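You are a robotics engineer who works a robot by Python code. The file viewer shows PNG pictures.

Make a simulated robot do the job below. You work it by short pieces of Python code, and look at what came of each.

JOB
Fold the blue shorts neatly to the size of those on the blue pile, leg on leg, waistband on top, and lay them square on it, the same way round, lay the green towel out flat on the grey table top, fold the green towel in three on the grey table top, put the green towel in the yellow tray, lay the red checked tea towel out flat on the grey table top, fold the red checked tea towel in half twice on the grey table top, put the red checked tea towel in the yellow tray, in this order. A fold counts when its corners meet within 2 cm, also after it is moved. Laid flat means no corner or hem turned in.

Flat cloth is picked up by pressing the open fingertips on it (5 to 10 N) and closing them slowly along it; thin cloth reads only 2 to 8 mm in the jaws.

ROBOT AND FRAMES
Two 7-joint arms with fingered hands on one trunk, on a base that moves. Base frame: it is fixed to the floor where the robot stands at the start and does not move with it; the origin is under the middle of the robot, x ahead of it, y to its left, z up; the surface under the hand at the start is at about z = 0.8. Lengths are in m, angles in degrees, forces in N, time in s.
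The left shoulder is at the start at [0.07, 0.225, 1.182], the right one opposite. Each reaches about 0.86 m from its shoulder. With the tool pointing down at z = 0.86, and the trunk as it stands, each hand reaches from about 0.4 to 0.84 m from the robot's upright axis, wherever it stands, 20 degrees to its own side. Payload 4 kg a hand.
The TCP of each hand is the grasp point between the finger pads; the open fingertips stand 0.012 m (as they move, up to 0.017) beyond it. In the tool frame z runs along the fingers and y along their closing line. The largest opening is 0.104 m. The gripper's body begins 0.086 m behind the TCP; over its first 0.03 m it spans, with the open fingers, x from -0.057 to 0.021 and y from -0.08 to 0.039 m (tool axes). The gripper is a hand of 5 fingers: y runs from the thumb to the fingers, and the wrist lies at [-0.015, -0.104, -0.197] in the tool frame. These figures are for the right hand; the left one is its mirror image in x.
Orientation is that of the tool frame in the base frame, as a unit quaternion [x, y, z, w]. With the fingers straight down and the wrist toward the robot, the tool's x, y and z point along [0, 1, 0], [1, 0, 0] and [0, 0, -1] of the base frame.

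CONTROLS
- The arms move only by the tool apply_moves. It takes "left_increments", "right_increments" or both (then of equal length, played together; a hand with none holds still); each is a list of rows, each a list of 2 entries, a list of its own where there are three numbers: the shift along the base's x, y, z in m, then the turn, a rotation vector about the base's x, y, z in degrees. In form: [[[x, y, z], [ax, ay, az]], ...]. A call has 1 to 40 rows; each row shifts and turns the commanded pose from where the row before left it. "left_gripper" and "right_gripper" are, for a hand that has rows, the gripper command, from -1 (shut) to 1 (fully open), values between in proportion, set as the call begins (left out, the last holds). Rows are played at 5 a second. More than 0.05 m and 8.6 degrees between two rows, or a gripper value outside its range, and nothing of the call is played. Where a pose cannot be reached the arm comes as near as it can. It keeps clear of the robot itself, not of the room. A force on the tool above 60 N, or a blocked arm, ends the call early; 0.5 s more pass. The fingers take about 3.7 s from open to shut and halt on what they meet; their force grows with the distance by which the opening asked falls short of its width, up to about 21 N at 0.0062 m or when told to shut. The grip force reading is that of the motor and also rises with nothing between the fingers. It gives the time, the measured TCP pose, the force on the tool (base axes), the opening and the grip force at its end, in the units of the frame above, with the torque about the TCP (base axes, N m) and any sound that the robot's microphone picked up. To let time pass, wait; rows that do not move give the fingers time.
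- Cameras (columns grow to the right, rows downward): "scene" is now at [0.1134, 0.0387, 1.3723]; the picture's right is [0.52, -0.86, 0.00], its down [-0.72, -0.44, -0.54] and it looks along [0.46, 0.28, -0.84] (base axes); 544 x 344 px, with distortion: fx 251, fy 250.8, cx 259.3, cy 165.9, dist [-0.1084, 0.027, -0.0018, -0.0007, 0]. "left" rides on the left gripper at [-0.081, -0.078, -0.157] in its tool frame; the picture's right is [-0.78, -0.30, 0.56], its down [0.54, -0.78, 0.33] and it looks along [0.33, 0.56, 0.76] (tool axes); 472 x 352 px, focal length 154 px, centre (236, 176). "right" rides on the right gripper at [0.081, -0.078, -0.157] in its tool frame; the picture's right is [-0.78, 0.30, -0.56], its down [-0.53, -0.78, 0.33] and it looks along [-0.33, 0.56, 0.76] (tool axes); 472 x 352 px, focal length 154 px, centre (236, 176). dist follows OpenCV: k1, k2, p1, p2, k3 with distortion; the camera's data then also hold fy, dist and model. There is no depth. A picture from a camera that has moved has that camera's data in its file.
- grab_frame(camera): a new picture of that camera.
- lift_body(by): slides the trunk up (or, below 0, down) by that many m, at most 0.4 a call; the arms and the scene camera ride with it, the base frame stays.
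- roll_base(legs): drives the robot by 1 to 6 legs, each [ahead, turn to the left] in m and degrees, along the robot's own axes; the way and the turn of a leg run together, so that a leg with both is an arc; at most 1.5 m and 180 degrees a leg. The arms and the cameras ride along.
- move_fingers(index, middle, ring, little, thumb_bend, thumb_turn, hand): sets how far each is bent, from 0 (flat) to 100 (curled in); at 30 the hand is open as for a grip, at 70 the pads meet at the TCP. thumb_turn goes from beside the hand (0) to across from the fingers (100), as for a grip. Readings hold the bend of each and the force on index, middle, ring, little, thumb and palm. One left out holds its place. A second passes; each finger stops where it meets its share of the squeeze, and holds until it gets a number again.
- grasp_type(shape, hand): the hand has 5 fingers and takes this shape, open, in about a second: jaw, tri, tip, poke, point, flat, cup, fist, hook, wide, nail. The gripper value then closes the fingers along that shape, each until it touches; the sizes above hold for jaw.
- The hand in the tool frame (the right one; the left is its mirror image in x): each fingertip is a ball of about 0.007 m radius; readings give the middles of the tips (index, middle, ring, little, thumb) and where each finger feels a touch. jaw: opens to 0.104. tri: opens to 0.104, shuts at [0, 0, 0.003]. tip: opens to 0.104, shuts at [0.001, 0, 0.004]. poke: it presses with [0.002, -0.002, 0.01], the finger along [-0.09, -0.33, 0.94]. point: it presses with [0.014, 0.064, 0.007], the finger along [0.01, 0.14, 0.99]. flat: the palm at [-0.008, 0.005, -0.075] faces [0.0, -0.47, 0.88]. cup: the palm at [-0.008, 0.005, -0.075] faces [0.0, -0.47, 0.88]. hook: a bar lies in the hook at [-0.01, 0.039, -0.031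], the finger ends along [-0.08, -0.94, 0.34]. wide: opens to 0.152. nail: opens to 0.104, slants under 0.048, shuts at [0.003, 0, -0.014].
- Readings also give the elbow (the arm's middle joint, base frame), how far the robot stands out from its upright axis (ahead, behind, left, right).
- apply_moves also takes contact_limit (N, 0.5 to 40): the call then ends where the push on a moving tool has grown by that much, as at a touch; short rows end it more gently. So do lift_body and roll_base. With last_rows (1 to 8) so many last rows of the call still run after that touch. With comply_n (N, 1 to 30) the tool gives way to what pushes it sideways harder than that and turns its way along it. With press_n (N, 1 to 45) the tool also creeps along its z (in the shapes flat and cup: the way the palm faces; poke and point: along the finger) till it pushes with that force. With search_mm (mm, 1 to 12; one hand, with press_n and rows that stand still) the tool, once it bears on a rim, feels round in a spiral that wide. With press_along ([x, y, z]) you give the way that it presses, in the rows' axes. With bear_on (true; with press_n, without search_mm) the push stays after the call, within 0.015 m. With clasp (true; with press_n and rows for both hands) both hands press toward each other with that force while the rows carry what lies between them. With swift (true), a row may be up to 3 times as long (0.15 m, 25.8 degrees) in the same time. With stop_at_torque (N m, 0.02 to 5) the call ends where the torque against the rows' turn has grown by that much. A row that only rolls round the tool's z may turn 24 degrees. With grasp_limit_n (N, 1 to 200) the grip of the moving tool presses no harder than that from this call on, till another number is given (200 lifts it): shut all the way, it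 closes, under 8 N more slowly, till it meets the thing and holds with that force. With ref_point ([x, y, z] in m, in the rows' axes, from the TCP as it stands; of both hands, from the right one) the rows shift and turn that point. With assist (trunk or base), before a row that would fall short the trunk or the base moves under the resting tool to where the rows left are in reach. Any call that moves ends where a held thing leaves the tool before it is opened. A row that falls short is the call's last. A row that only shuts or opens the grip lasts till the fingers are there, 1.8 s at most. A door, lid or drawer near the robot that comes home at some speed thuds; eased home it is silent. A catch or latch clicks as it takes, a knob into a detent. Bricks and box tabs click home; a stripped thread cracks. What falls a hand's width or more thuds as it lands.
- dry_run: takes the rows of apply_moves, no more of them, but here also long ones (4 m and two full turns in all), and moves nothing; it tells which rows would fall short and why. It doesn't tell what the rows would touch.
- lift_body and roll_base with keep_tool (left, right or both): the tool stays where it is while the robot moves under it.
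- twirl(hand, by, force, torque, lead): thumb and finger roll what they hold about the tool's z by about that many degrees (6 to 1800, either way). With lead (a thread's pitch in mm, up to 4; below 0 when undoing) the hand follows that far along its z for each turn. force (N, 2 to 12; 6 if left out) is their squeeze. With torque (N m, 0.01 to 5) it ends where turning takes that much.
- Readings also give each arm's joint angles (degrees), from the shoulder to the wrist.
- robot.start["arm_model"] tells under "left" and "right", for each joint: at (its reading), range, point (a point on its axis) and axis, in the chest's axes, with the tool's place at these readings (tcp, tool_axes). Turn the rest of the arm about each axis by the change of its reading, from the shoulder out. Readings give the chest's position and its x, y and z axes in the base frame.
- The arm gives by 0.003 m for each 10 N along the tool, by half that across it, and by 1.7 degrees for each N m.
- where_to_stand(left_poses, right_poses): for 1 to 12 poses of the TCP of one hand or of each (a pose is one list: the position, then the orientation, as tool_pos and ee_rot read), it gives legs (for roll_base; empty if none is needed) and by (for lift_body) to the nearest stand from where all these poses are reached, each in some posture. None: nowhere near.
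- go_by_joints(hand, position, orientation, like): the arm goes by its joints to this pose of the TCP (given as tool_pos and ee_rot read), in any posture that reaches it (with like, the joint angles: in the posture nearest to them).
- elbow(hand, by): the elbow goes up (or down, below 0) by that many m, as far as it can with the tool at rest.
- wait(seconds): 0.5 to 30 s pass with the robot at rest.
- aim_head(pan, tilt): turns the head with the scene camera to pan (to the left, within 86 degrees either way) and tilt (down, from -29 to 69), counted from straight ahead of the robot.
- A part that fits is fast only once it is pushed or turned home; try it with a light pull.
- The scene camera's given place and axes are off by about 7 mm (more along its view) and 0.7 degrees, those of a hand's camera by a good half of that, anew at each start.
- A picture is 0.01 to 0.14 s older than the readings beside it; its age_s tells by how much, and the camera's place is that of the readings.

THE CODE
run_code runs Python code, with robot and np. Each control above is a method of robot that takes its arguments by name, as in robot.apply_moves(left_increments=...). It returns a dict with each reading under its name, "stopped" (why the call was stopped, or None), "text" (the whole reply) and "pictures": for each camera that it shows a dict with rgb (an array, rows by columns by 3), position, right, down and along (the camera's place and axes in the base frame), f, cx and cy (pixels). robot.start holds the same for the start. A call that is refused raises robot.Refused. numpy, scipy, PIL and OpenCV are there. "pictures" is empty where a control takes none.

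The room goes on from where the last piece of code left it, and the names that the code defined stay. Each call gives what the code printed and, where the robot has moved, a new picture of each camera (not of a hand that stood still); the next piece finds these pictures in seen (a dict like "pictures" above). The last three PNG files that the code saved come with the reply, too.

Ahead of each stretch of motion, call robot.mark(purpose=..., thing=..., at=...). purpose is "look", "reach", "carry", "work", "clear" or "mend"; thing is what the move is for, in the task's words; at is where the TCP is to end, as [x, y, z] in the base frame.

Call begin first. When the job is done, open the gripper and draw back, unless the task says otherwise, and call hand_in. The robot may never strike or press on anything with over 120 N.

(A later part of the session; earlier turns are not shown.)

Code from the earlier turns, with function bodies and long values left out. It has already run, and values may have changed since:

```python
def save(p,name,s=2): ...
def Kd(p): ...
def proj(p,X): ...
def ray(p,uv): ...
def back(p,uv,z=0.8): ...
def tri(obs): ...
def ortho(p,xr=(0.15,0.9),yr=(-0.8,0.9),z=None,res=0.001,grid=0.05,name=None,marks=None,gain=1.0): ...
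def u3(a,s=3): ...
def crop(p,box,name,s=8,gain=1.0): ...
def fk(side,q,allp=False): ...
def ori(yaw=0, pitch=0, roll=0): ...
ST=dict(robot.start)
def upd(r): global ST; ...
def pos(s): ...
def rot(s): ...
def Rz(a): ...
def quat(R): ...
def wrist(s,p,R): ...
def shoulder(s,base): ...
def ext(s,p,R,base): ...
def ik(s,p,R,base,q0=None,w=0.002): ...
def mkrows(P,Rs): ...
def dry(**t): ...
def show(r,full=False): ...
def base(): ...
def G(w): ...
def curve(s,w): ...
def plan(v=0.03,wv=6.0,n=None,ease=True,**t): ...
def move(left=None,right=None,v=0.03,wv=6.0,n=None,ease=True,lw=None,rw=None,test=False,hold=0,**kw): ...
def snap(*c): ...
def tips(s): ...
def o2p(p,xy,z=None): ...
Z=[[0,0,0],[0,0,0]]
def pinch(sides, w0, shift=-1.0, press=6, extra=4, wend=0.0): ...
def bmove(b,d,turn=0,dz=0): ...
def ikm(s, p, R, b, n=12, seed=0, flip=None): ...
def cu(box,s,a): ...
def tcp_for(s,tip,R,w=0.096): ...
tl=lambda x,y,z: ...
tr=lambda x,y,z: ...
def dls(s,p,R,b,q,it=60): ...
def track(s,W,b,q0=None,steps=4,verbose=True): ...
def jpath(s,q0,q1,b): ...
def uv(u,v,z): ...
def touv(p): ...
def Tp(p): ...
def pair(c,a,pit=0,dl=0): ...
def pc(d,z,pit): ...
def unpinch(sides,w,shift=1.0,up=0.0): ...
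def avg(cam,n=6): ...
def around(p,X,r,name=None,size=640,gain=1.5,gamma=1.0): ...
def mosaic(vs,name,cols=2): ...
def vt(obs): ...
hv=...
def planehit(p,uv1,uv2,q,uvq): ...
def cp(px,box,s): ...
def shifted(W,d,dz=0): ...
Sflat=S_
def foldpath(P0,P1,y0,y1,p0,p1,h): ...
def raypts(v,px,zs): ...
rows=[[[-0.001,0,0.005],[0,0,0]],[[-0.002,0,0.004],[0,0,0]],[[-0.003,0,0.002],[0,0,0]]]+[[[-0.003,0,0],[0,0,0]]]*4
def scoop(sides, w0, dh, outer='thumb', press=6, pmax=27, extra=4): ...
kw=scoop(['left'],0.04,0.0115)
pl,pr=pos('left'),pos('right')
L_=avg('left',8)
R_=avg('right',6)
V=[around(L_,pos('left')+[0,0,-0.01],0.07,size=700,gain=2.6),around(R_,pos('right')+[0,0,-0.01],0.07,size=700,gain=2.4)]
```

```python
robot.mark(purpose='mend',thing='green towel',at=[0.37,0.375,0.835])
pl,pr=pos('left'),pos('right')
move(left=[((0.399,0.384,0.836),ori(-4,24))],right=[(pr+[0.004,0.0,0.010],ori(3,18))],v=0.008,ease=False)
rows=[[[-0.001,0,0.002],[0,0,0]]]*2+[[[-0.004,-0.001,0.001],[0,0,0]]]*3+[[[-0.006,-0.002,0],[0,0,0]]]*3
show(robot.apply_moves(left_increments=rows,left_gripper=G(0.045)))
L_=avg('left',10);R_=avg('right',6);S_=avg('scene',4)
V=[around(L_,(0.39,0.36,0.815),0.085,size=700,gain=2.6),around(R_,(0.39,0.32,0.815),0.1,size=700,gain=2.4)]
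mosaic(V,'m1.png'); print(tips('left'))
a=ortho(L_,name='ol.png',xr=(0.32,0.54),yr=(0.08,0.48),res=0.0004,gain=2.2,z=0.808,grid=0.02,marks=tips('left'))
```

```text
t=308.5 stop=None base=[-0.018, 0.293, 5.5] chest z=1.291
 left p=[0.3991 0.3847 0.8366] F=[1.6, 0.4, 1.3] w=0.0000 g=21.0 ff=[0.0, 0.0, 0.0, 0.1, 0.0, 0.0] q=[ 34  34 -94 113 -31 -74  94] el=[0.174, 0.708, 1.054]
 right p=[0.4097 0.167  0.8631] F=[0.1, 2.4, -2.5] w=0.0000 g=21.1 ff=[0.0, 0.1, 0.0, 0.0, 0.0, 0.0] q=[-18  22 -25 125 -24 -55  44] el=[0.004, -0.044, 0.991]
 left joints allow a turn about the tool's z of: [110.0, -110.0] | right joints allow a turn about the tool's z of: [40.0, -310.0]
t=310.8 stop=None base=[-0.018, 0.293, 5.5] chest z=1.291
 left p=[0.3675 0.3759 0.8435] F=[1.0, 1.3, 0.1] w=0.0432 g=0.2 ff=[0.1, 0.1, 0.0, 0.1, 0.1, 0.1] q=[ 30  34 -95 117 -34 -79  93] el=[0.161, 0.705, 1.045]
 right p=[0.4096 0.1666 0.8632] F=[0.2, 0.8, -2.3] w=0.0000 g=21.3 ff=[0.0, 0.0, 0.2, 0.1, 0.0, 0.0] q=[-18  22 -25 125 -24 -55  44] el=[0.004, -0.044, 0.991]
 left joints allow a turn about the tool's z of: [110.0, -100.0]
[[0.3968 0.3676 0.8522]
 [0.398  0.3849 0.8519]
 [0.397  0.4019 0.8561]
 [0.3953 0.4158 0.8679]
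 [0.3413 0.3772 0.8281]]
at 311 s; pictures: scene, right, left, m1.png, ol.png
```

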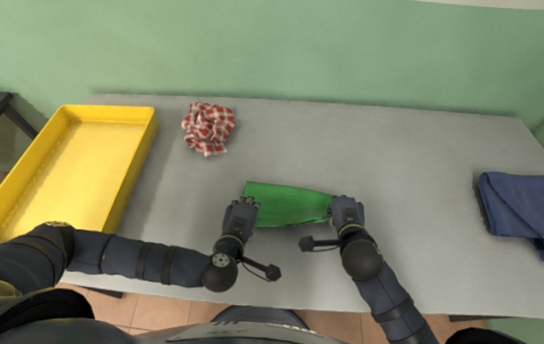

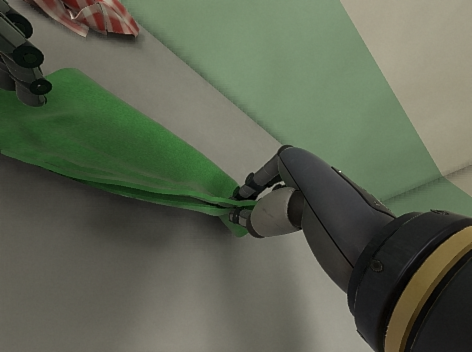

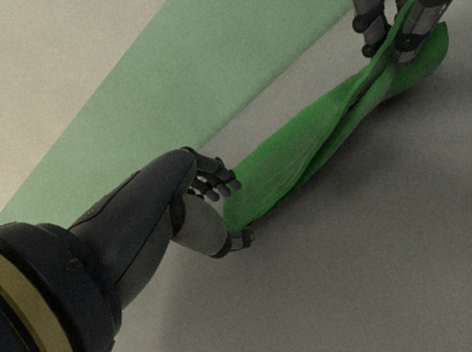

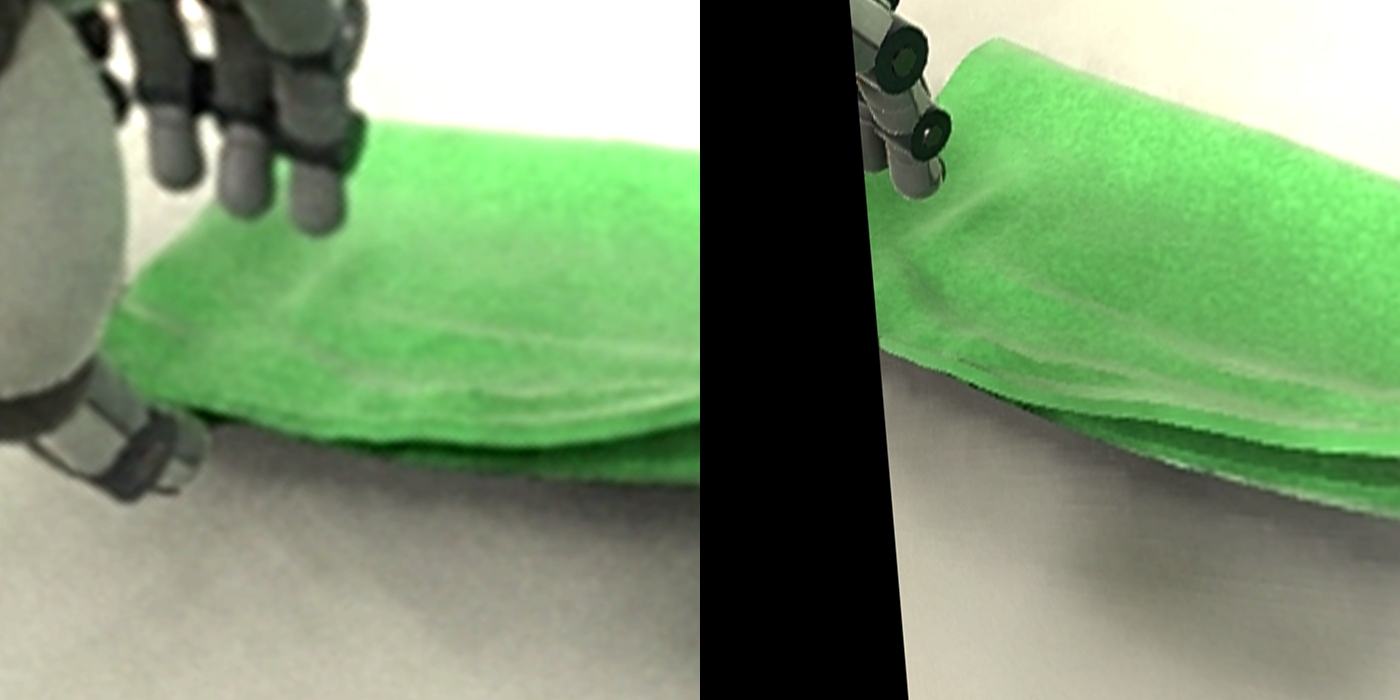

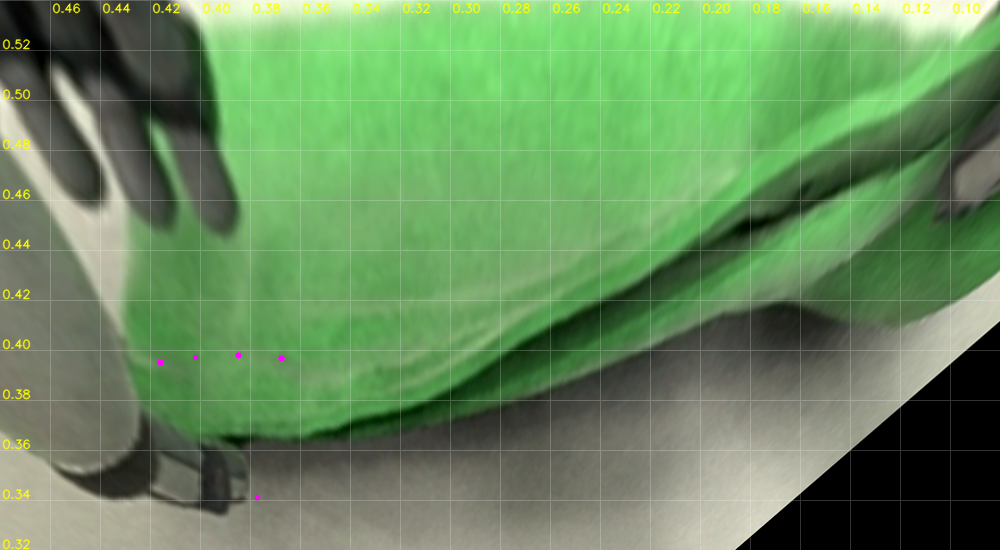

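```python
WL=[((0.366,0.357,0.8305),ori(-12,30))]; WR=[((0.432,0.178,0.900),ori(6,20))]
tx=move(left=WL,right=WR,v=0.012,test=True)
if 'every row' in tx:
    robot.mark(purpose='mend',thing='green towel',at=[0.366,0.357,0.83])
    move(left=WL,right=WR,v=0.012)
    L_=avg('left',10);R_=avg('right',6);S_=avg('scene',4)
    V=[around(L_,(0.39,0.34,0.815),0.085,size=700,gain=2.8),around(R_,(0.39,0.33,0.815),0.1,size=700,gain=2.4)]
    mosaic(V,'m1.png'); print(tips('left'))
    a=ortho(L_,name='ol.png',xr=(0.32,0.54),yr=(0.08,0.48),res=0.0004,gain=2.4,z=0.808,grid=0.02,marks=tips('left'))
    ortho(S_,name='s.png',xr=(0.3,0.56),yr=(0.05,0.5),res=0.0005,gain=1.4,z=0.808)
```

```text
6 rows: every row is in reach
t=312.4 stop=None base=[-0.018, 0.293, 5.5] chest z=1.291
 left p=[0.3655 0.3567 0.8298] F=[0.6, 1.8, 0.8] w=0.0432 g=0.0 ff=[0.0, 0.0, 0.1, 0.0, 0.0, 0.1] q=[  31   34 -100  112  -44  -71   98] el=[0.16, 0.705, 1.045]
 right p=[0.4321 0.1785 0.9003] F=[0.8, 1.0, -0.8] w=0.0000 g=21.5 ff=[0.0, 0.1, 0.1, 0.0, 0.0, 0.1] q=[-12  23 -26 128 -19 -58  40] el=[0.033, -0.047, 0.987]
 left joints allow a turn about the tool's z of: [110.0, -130.0] | right joints allow a turn about the tool's z of: [40.0, -310.0]
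[[0.3925 0.3449 0.8415]
 [0.396  0.3618 0.8411]
 [0.3969 0.3789 0.8449]
 [0.3959 0.3932 0.8562]
 [0.3413 0.3611 0.8119]]
at 312 s; pictures: scene, right, left, m1.png, ol.png, s.png
```

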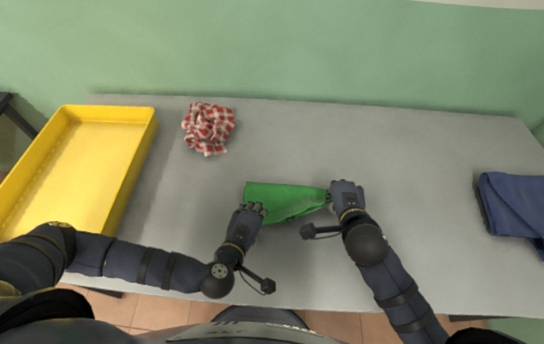

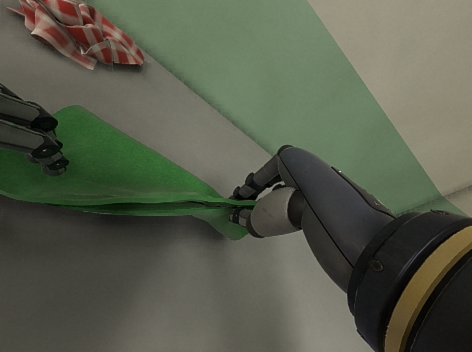

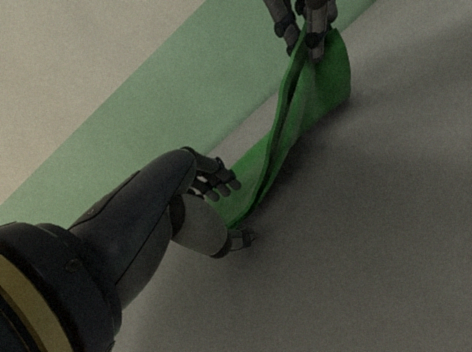

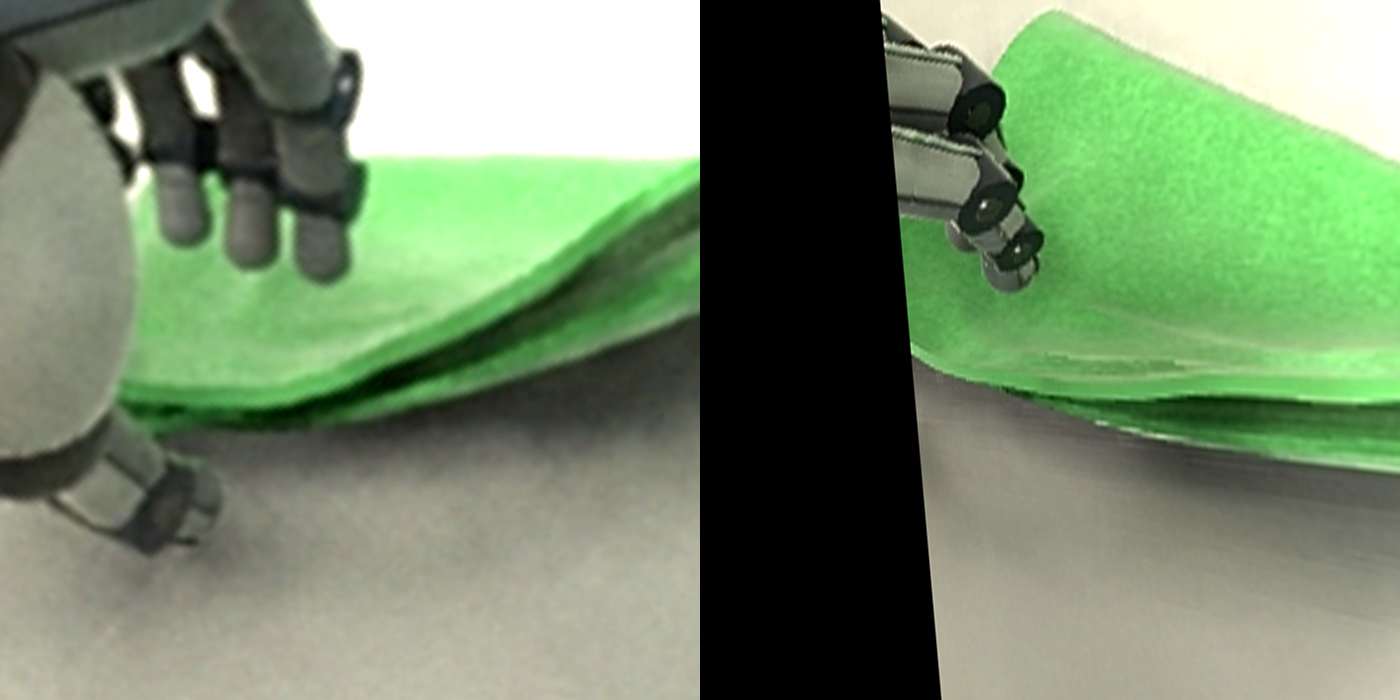

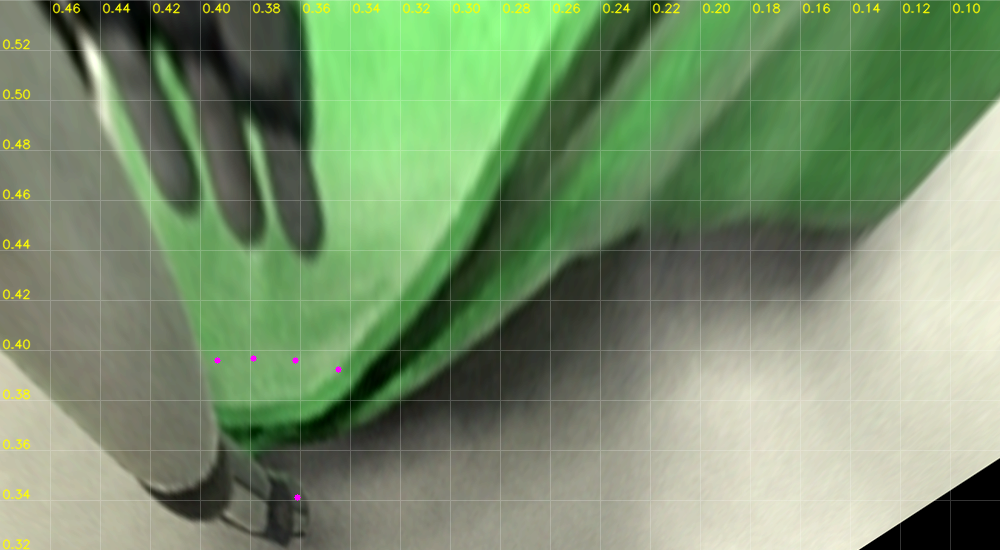

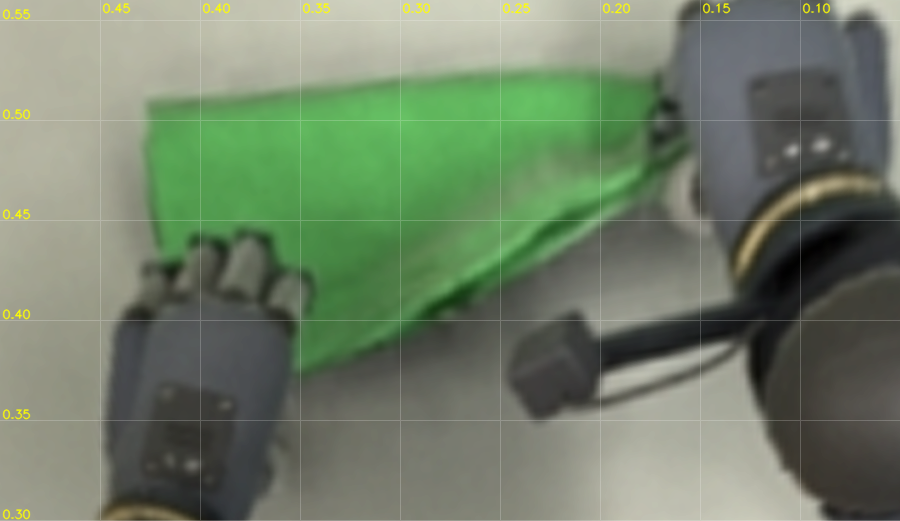

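```python
def tcp_for(s,ball,R,w,digit='thumb'):
    off=np.array([0,-(w/2+0.0075),0.0025]) if digit=='thumb' else np.array([(-0.0025 if s=='right' else 0.0025),(w/2+0.0075),0.004])
    return np.array(ball,float)-R@off
w=0.045
path=[((0.350,0.325,0.8115),-12,36),((0.378,0.316,0.8105),-12,40),((0.396,0.325,0.8105),-12,42),((0.392,0.350,0.812),-10,42),((0.386,0.376,0.816),-8,42)]
WL=[(tcp_for('left',b,ori(y,p),w),ori(y,p)) for b,y,p in path]
print(np.round([a for a,b in WL],4))
tx=move(left=WL,v=0.012,test=True)
if 'every row' in tx:
    robot.mark(purpose='mend',thing='green towel',at=list(WL[-1][0]))
    move(left=WL,v=0.012)
    L_=avg('left',10);R_=avg('right',6);S_=avg('scene',4)
    V=[around(L_,(0.39,0.365,0.82),0.07,size=700,gain=2.8),around(R_,(0.39,0.35,0.82),0.08,size=700,gain=2.4)]
    mosaic(V,'m1.png'); print(tips('left'))
    ortho(S_,name='s.png',xr=(0.3,0.56),yr=(0.05,0.5),res=0.0005,gain=1.4,z=0.808)
```

```text
[[0.3723 0.3203 0.8312]
 [0.3989 0.3116 0.8317]
 [0.4162 0.3207 0.8324]
 [0.4123 0.3464 0.8339]
 [0.4064 0.3731 0.8379]]
14 rows: every row is in reach
t=315.7 stop=None base=[-0.018, 0.293, 5.5] chest z=1.291
 left p=[0.407  0.3729 0.8386] F=[1.3, 0.5, 1.0] w=0.0432 g=0.0 ff=[0.0, 0.1, 0.0, 0.1, 0.0, 0.0] q=[ 30  33 -99 104 -58 -72 108] el=[0.158, 0.699, 1.039]
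 right p=[0.4322 0.1785 0.9002] F=[0.9, 1.0, -0.8] w=0.0000 g=20.9 ff=[0.1, 0.0, 0.1, 0.1, 0.0, 0.1] q=[-12  23 -26 128 -19 -58  40] el=[0.033, -0.047, 0.987]
 left joints allow a turn about the tool's z of: [120.0, -140.0]
[[0.4314 0.3632 0.8563]
 [0.4339 0.3804 0.8559]
 [0.4331 0.3976 0.8591]
 [0.4288 0.4121 0.8693]
 [0.3871 0.3751 0.8158]]
at 316 s; pictures: scene, left, m1.png, s.png
```

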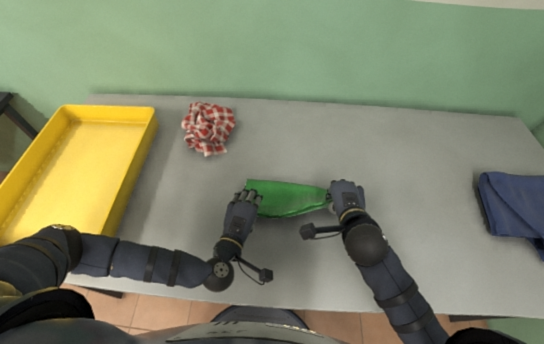

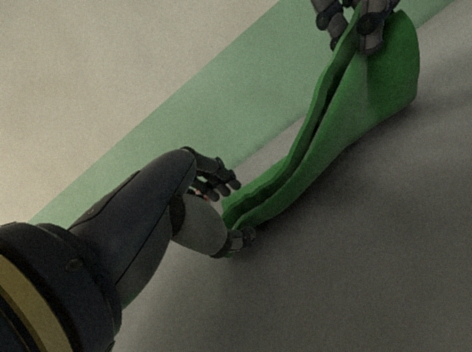

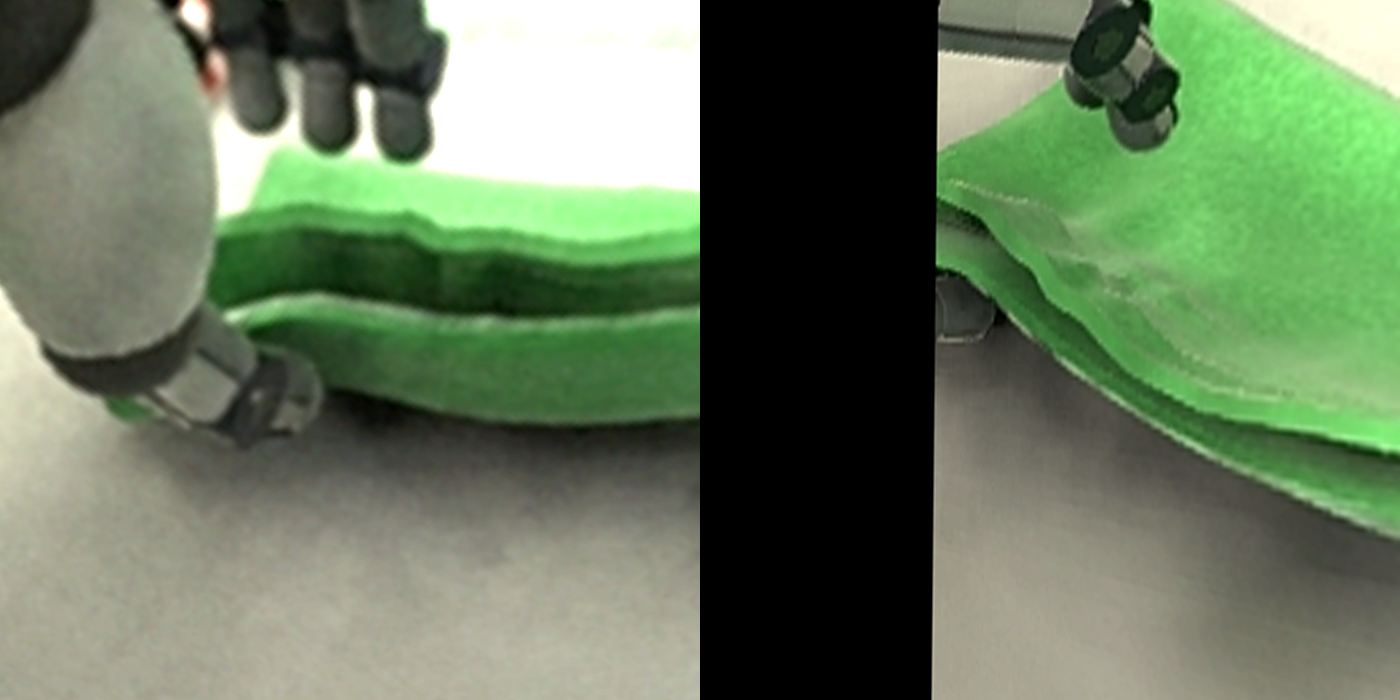

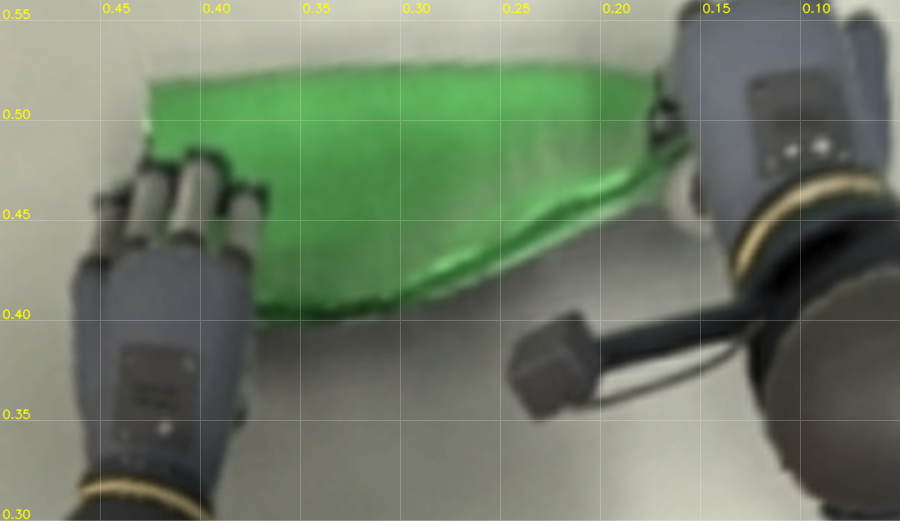

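```python
R1=ori(-6,15); w=0.028
P1=tcp_for('left',(0.388,0.377,0.8105),R1,w)
robot.mark(purpose='reach',thing='green towel',at=list(P1))
Rm=ori(-7,29); Pm=tcp_for('left',(0.388,0.376,0.812),Rm,0.031)
move(left=[(Pm,Rm),(P1,R1)],v=0.012,wv=5,lw=w,ease=False)
show(robot.apply_moves(left_increments=[Z]*3,press_n=7))
print(tips('left'))
L0=avg('left',8)
show(robot.apply_moves(**scoop(['left'],0.028,0.0105,press=7)))
L_=avg('left',10);R_=avg('right',6);S_=avg('scene',4)
V=[around(L0,(0.405,0.365,0.82),0.07,size=700,gain=2.8),around(L_,(0.41,0.365,0.82),0.07,size=700,gain=2.8),around(R_,(0.41,0.36,0.82),0.08,size=700,gain=2.4),around(L_,pos('right'),0.09,size=700,gain=2.8)]
mosaic(V,'m1.png')
```

```text
t=317.4 stop=None base=[-0.018, 0.293, 5.5] chest z=1.290
 left p=[0.407  0.3751 0.8187] F=[1.8, 0.1, 0.5] w=0.0273 g=0.0 ff=[0.0, 0.0, 0.0, 0.0, 0.0, 0.1] q=[ 38  32 -94 110 -17 -70  90] el=[0.194, 0.7, 1.061]
 right p=[0.4321 0.1786 0.9003] F=[0.9, 1.1, -0.9] w=0.0000 g=20.7 ff=[0.0, 0.0, 0.0, 0.0, 0.0, 0.0] q=[-12  23 -26 128 -19 -58  40] el=[0.033, -0.047, 0.986]
 left joints allow a turn about the tool's z of: [100.0, -100.0]
t=318.5 stop=None base=[-0.018, 0.293, 5.5] chest z=1.290
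 left p=[0.4079 0.3737 0.8178] F=[-1.0, 2.1, 8.3] w=0.0273 g=0.1 ff=[0.0, 0.0, 0.0, 0.0, 7.7, 0.0] q=[ 38  32 -93 110 -17 -70  90] el=[0.195, 0.698, 1.06]
 right p=[0.4312 0.1786 0.9006] F=[0.9, 1.1, -1.3] w=0.0000 g=21.0 ff=[0.1, 0.0, 0.0, 0.0, 0.0, 0.0] q=[-12  23 -26 128 -19 -58  40] el=[0.033, -0.047, 0.986]
 left joints allow a turn about the tool's z of: [100.0, -100.0]
[[0.4289 0.3656 0.8196]
 [0.4304 0.382  0.8197]
 [0.4323 0.3992 0.824 ]
 [0.4325 0.4134 0.8359]
 [0.3881 0.3765 0.8089]]
t=320.6 stop=None base=[-0.018, 0.293, 5.5] chest z=1.290
 left p=[0.419  0.3722 0.8187] F=[1.4, 0.7, 6.3] w=0.0000 g=21.0 ff=[0.1, 0.0, 0.0, 0.1, 0.2, 0.0] q=[ 33  32 -94 106 -35 -69  98] el=[0.177, 0.695, 1.046]
 right p=[0.4318 0.1784 0.9003] F=[0.6, 1.3, -1.5] w=0.0000 g=21.7 ff=[0.1, 0.0, 0.0, 0.1, 0.1, 0.0] q=[-12  23 -26 128 -19 -58  40] el=[0.033, -0.047, 0.986]
 left joints allow a turn about the tool's z of: [110.0, -120.0]
at 321 s; pictures: scene, left, m1.png
```

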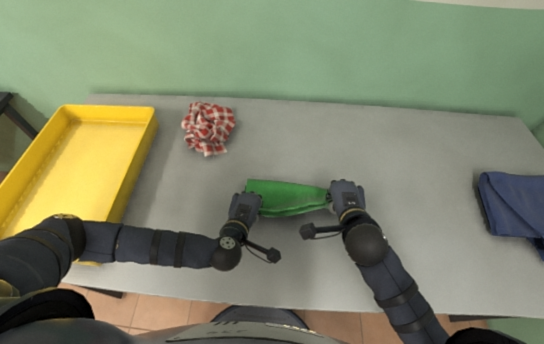

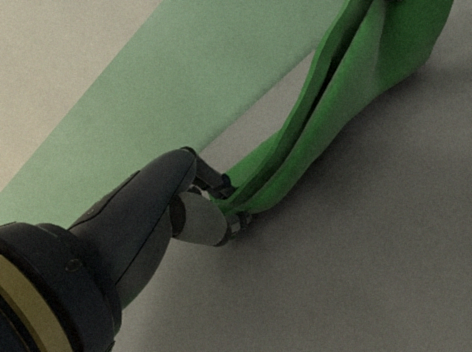

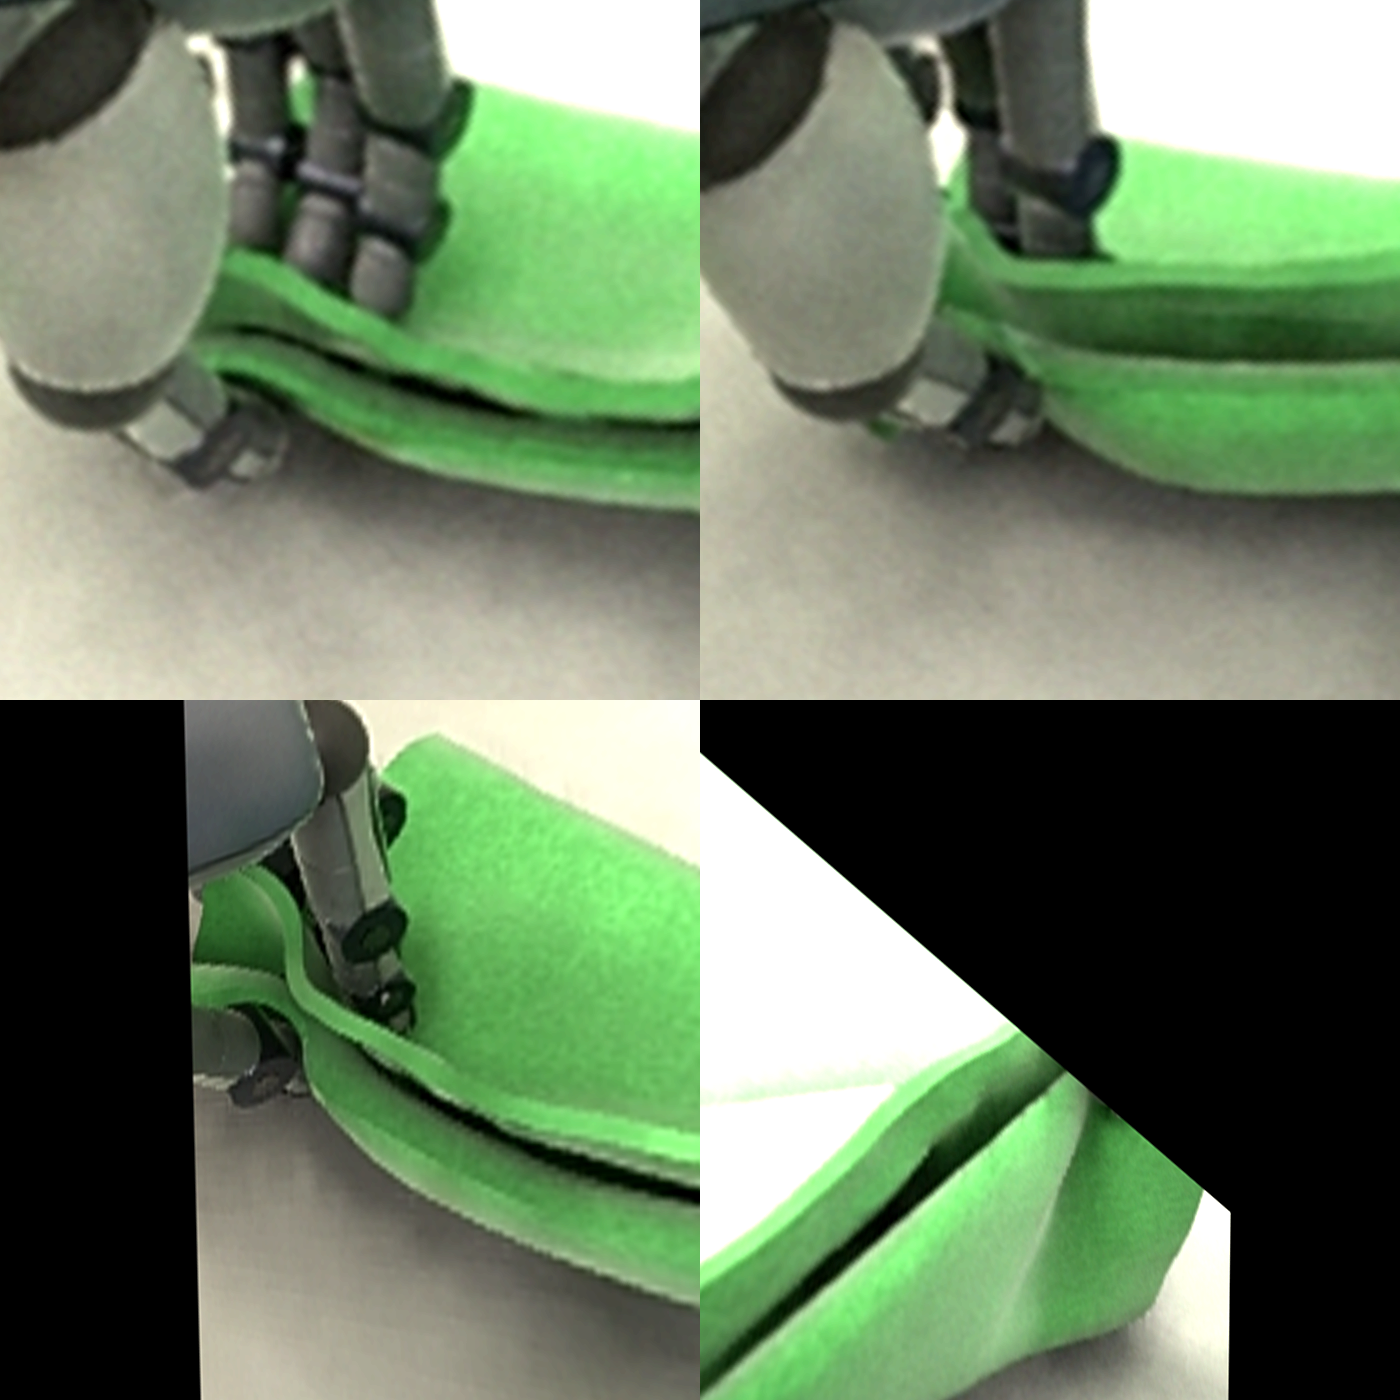

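```python
WL=[((0.44,0.383,0.885),ori(-5,24)),((0.455,0.392,0.96),ori(-4,18)),((0.435,0.44,1.06),ori(0,15))]
WR=[((0.445,0.177,0.912),ori(6,20)),((0.462,0.184,0.96),ori(7,18)),((0.455,0.233,1.06),ori(11,15))]
print([np.linalg.norm(np.array(a[0])-b[0]) for a,b in zip(WL,WR)])
tx=move(left=WL,right=WR,v=0.022,test=True)
if 'every row' in tx:
    robot.mark(purpose='carry',thing='green towel',at=[0.445,0.336,1.06])
    move(left=WL,right=WR,v=0.022)
    L_=avg('left',6);R_=avg('right',4);S_=avg('scene',4)
    c=(pos('left')+pos('right'))/2+[0,0,-0.05]
    V=[around(L_,c+[0,0.05,0],0.13,size=700,gain=2.0),around(R_,c+[0,-0.05,0],0.13,size=700,gain=2.0)]
    mosaic(V,'m1.png')
```

```text
[np.float64(0.20782203925474316), np.float64(0.2081177551291576), np.float64(0.20796393918177256)]
14 rows: every row is in reach
t=324.0 stop=None base=[-0.018, 0.293, 5.5] chest z=1.290
 left p=[0.4342 0.4415 1.0565] F=[2.4, -1.1, 0.0] w=0.0000 g=20.9 ff=[0.1, 0.1, 0.0, 0.0, 0.1, 0.0] q=[ 57  43 -72 138  18 -93  75] el=[0.229, 0.755, 1.157]
 right p=[0.4552 0.2328 1.0606] F=[0.4, 1.4, -1.1] w=0.0000 g=20.9 ff=[0.0, 0.0, 0.0, 0.0, 0.1, 0.1] q=[  18   13  -30  137   -2 -100   27] el=[0.195, 0.021, 0.989]
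 left joints allow a turn about the tool's z of: [260.0, -70.0] | right joints allow a turn about the tool's z of: [40.0, -260.0]
at 325 s; pictures: scene, right, left, m1.png
```

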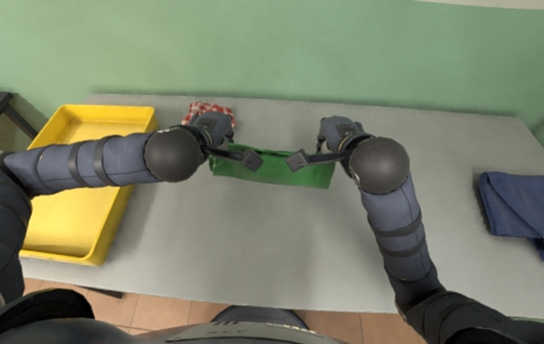

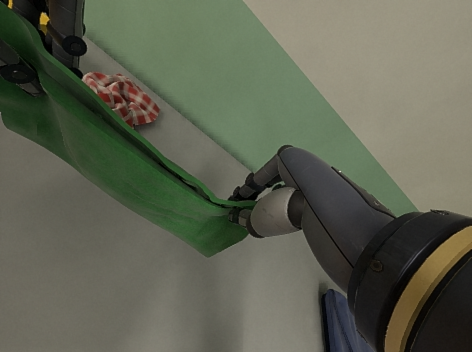

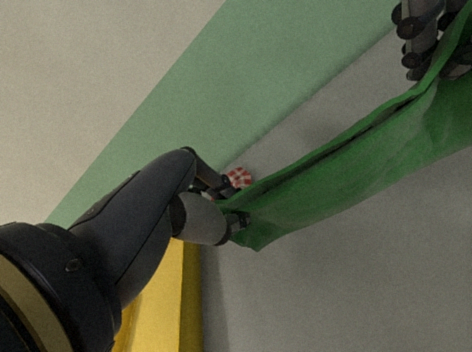

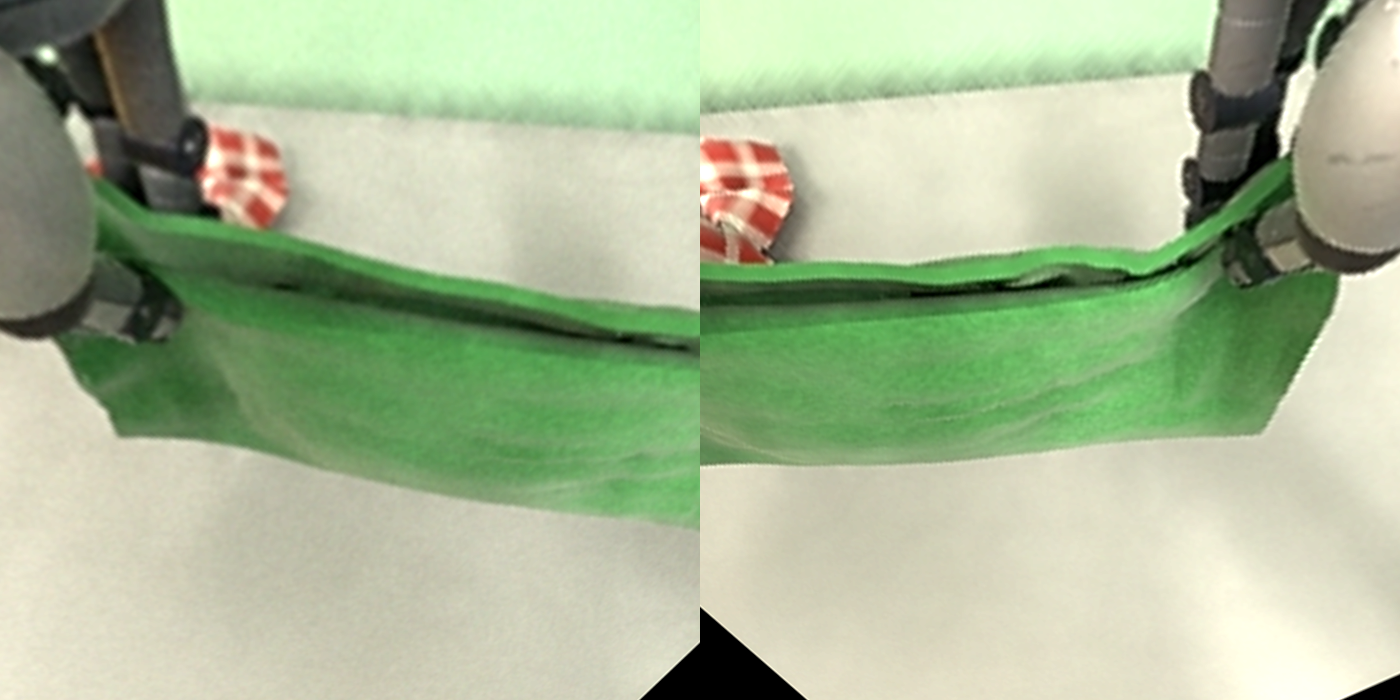

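```python
def legs_end(legs,b=None):
    b=b or base(); out=[]
    for d,t in legs:
        for k in range(4):
            b=bmove(b,d/4,t/4); out.append(b)
    return b,max(touv(np.array(o[:2]))[0] for o in out)
for legs in ([[0,92],[0.33,0],[0,-72]],[[-0.08,70],[0.22,25],[0.2,-75]],[[-0.14,65],[0.26,15],[0.2,-60]],[[-0.12,80],[0.28,0],[0.18,-60]]):
    print(legs,np.round(legs_end(legs)[0],3),legs_end(legs)[1])
# tray axis
vt=0.92
def trayW(prof,vt=vt,hs=0.104):
    return [(uv(u,vt+hs,z),ori(1,p)) for u,z,p in prof],[(uv(u,vt-hs,z),ori(11,p)) for u,z,p in prof]
prof=[(0.66,1.06,20),(0.715,0.99,22),(0.715,0.935,22),(0.66,0.885,24),(0.61,0.835,26)]
WL,WR=trayW(prof)
for b in [(-0.03,0.62,25,1.29),(-0.02,0.66,20,1.29)]:
    print(b); track('left',WL,b); track('right',WR,b)
print(touv(np.array([[0.5,0.79],[0.5,1.165],[0.69,0.9],[0.67,1.1]])))
```

```text
[[0, 92], [0.33, 0], [0, -72]] [-0.061  0.62  25.5    1.29 ] 0.011975999999999997
[[-0.08, 70], [0.22, 25], [0.2, -75]] [ 0.017  0.628 25.5    1.29 ] 0.08093148816614955
[[-0.14, 65], [0.26, 15], [0.2, -60]] [ 0.04   0.622 25.5    1.29 ] 0.1028597862842648
[[-0.12, 80], [0.28, 0], [0.18, -60]] [ 0.024  0.635 25.5    1.29 ] 0.08853463808648175
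(-0.03, 0.62, 25, 1.29)
   left [0.55 1.09 1.06] [ 71  41 -73  80  57 -36  22] err 0.000/0.000 ext 0.52 elbow [0.08 1.14 1.21]
   left [0.61 1.09 0.99] [ 67  29 -75  58  63 -24  10] err 0.000/0.000 ext 0.58 elbow [0.13 1.1  1.18]
   left [0.61 1.09 0.94] [ 64  25 -76  51  69 -17   2] err 0.000/0.000 ext 0.60 elbow [0.14 1.08 1.16]
   left [0.55 1.09 0.88] [ 52  32 -69  62  47 -14  16] err 0.000/0.000 ext 0.57 elbow [0.08 1.1  1.12]
   left [0.5  1.08 0.84] [ 38  35 -60  67  36  -9  19] err 0.000/0.000 ext 0.56 elbow [0.03 1.09 1.08]
   right [0.57 0.88 1.06] [ 41  -6 -36  88 -23 -87  46] err 0.000/0.000 ext 0.49 elbow [0.31 0.58 1.05]
   right [0.63 0.88 0.99] [ 42  -3 -38  73 -23 -71  54] err 0.000/0.000 ext 0.54 elbow [0.33 0.57 1.06]
   right [0.63 0.88 0.94] [ 40  -2 -42  67 -25 -65  61] err 0.000/0.000 ext 0.56 elbow [0.32 0.56 1.05]
   right [0.57 0.88 0.88] [ 32  -1 -48  71 -32 -66  70] err 0.000/0.000 ext 0.54 elbow [0.29 0.54 1.02]
   right [0.52 0.87 0.84] [ 26   0 -54  71 -41 -66  80] err 0.000/0.000 ext 0.55 elbow [0.26 0.53 1.  ]
(-0.02, 0.66, 20, 1.29)
   left [0.55 1.09 1.06] [ 67  49 -71  93  46 -41  35] err 0.000/0.000 ext 0.47 elbow [0.09 1.19 1.2 ]
   left [0.61 1.09 0.99] [ 63  38 -73  74  43 -29  31] err 0.000/0.000 ext 0.54 elbow [0.13 1.16 1.17]
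   left [0.61 1.09 0.94] [ 58  35 -73  68  40 -23  32] err 0.000/0.000 ext 0.55 elbow [0.14 1.14 1.15]
   left [0.55 1.09 0.88] [ 44  39 -63  76  22 -20  40] err 0.000/0.000 ext 0.53 elbow [0.08 1.14 1.1 ]
   left [0.5  1.08 0.84] [ 28  40 -52  79   8 -15  44] err 0.000/0.000 ext 0.52 elbow [0.03 1.13 1.06]
   right [0.57 0.88 1.06] [ 39  -6 -38  93 -22 -87  43] err 0.000/0.000 ext 0.47 elbow [0.31 0.59 1.04]
   right [0.63 0.88 0.99] [ 40  -3 -40  78 -21 -71  52] err 0.000/0.000 ext 0.52 elbow [0.32 0.58 1.05]
   right [0.63 0.88 0.94] [ 38  -2 -44  72 -23 -65  59] err 0.000/0.000 ext 0.54 elbow [0.32 0.57 1.04]
   right [0.57 0.88 0.88] [ 30   0 -50  76 -32 -65  67] err 0.000/0.000 ext 0.53 elbow [0.28 0.55 1.01]
   right [0.52 0.87 0.84] [ 23   1 -56  76 -41 -65  77] err 0.000/0.000 ext 0.53 elbow [0.25 0.53 0.99]
[[0.5781 0.735 ]
 [0.6163 1.1082]
 [0.7783 0.8251]
 [0.7789 1.0262]]
at 325 s; pictures: none, as the robot has not moved
```

```python
robot.mark(purpose='carry',thing='green towel',at=[0.37,0.83,1.06])
show(robot.roll_base(legs=[[0,90],[0.345,0],[0,-72]]))
S_=avg('scene',4); save(S_,'s.png',2)
ortho(S_,name='t2.png',xr=(0.05,0.85),yr=(0.6,1.25),res=0.001,z=0.806)
```

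```text
t=334.3 stop=None base=[-0.0335, 0.6421, 19.4] chest z=1.291
 left p=[0.3676 0.8974 1.056 ] F=[1.9, 0.6, -0.5] w=0.0000 g=22.1 ff=[0.0, 0.1, 0.0, 0.0, 0.0, 0.0] q=[ 57  43 -73 138  18 -93  76] el=[0.09, 1.151, 1.16]
 right p=[0.4401 0.7004 1.0604] F=[-0.5, 0.5, -1.3] w=0.0000 g=20.8 ff=[0.0, 0.1, 0.0, 0.0, 0.1, 0.0] q=[  18   13  -30  137   -2 -100   27] el=[0.24, 0.431, 0.99]
at 334 s; pictures: scene, right, left, s.png, t2.png
```

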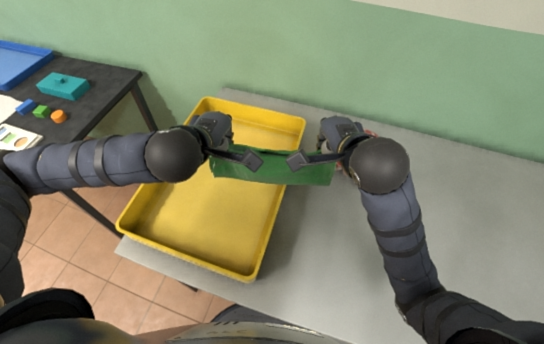

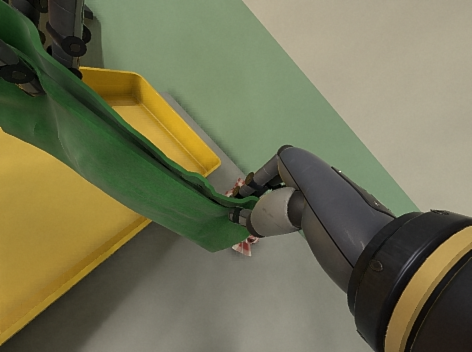

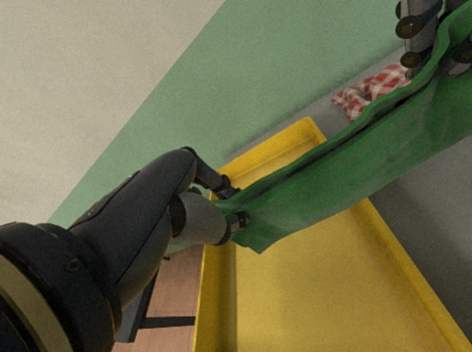

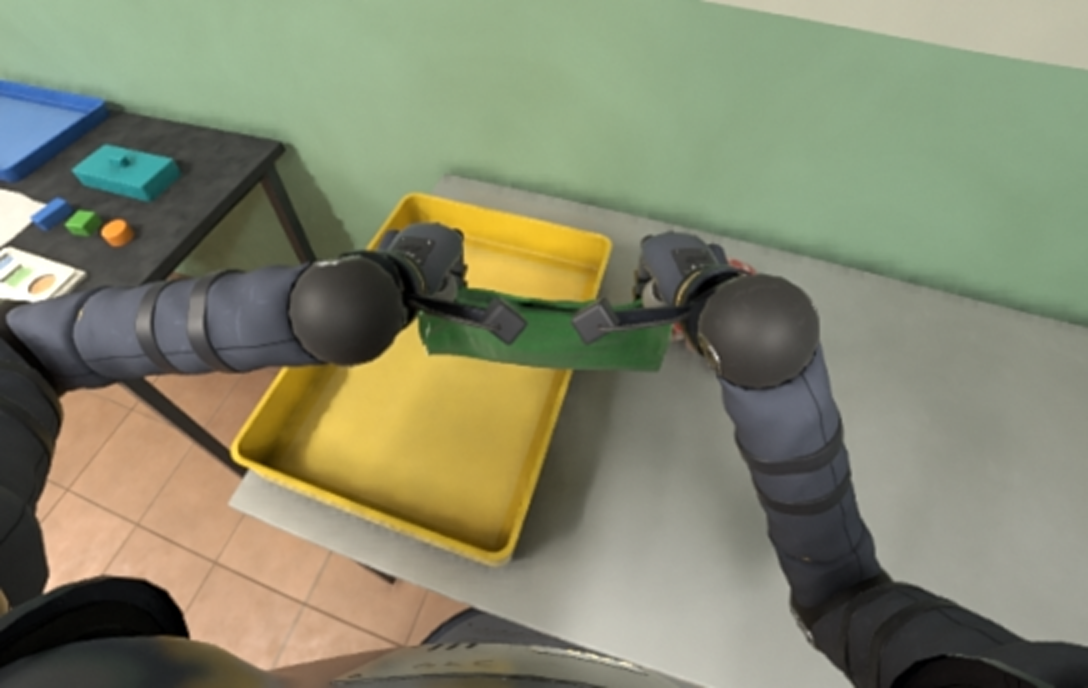

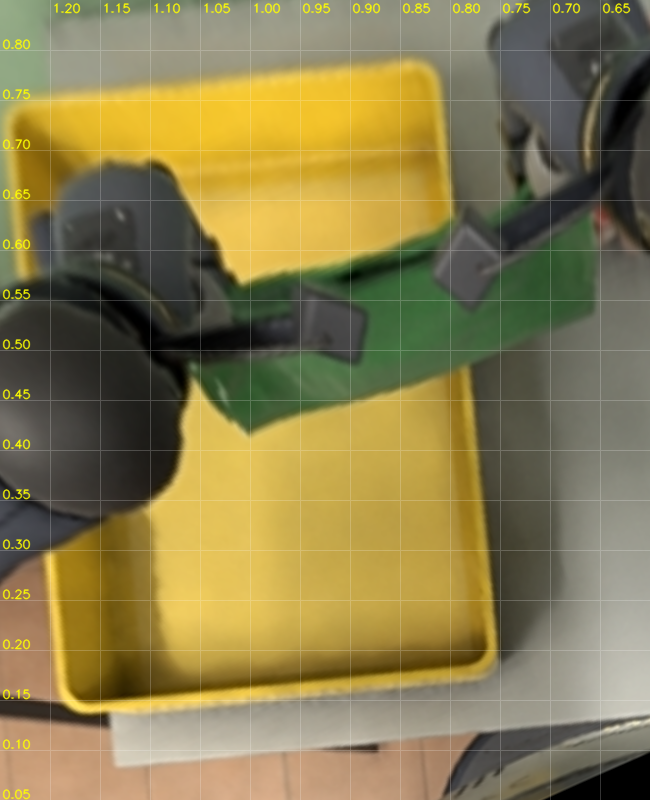

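```python
X,e=tri([(Sflat,(153.5,107.2)),(S_,(304,118.5))]); print(X,e)
X2,e=tri([(Sflat,(62.5,105.3)),(S_,(205,97))]); print(X2,e)
zr=(X[2]+X2[2])/2
for px in [(304,118.5),(205,97),(116,227),(252,281)]: print(touv(back(S_,[px],zr)[0]))
prof=[(0.60,1.06,17),(0.705,1.01,21)]
WL,WR=trayW(prof,vt=0.922)
WL[0]=(uv(0.585,0.965,1.06),ori(5,17)); WR[0]=(uv(0.60,0.7575,1.06),ori(16,17))
tx=move(left=WL,right=WR,v=0.03,test=True)
if 'every row' in tx:
    robot.mark(purpose='carry',thing='green towel',at=list(uv(0.705,0.922,1.01)))
    move(left=WL,right=WR,v=0.026)
    L_=avg('left',6);R_=avg('right',4);S_=avg('scene',4)
    save(L_,'l.png',2); save(R_,'r.png',2); crop(S_,(100,60,400,300),'c.png',3)
```

```text
[0.7142 0.8087 0.8778] [np.float64(0.0006354093080295321), np.float64(0.0006354093080296299)]
[0.6716 1.1784 0.8785] [np.float64(0.0013355839313312437), np.float64(0.001335583931331556)]
[0.7918 0.7317]
[0.7869 1.1036]
[0.2514 1.1066]
[0.2466 0.7281]
13 rows: every row is in reach
t=338.3 stop=None base=[-0.0335, 0.6421, 19.4] chest z=1.291
 left p=[0.5967 1.0925 1.0096] F=[1.4, 1.9, 0.3] w=0.0000 g=21.2 ff=[0.0, 0.1, 0.0, 0.0, 0.0, 0.0] q=[ 66  40 -74  73  50 -30  26] el=[0.122, 1.146, 1.189]
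 right p=[0.6176 0.8862 1.0098] F=[0.2, 0.9, -0.7] w=0.0000 g=21.0 ff=[0.0, 0.0, 0.1, 0.0, 0.0, 0.1] q=[ 49  -1 -50  74 -12 -74  58] el=[0.34, 0.56, 1.083]
 left joints allow a turn about the tool's z of: [0.0, -130.0] | right joints allow a turn about the tool's z of: [40.0, -120.0]
at 339 s; pictures: scene, right, left, l.png, r.png, c.png
```

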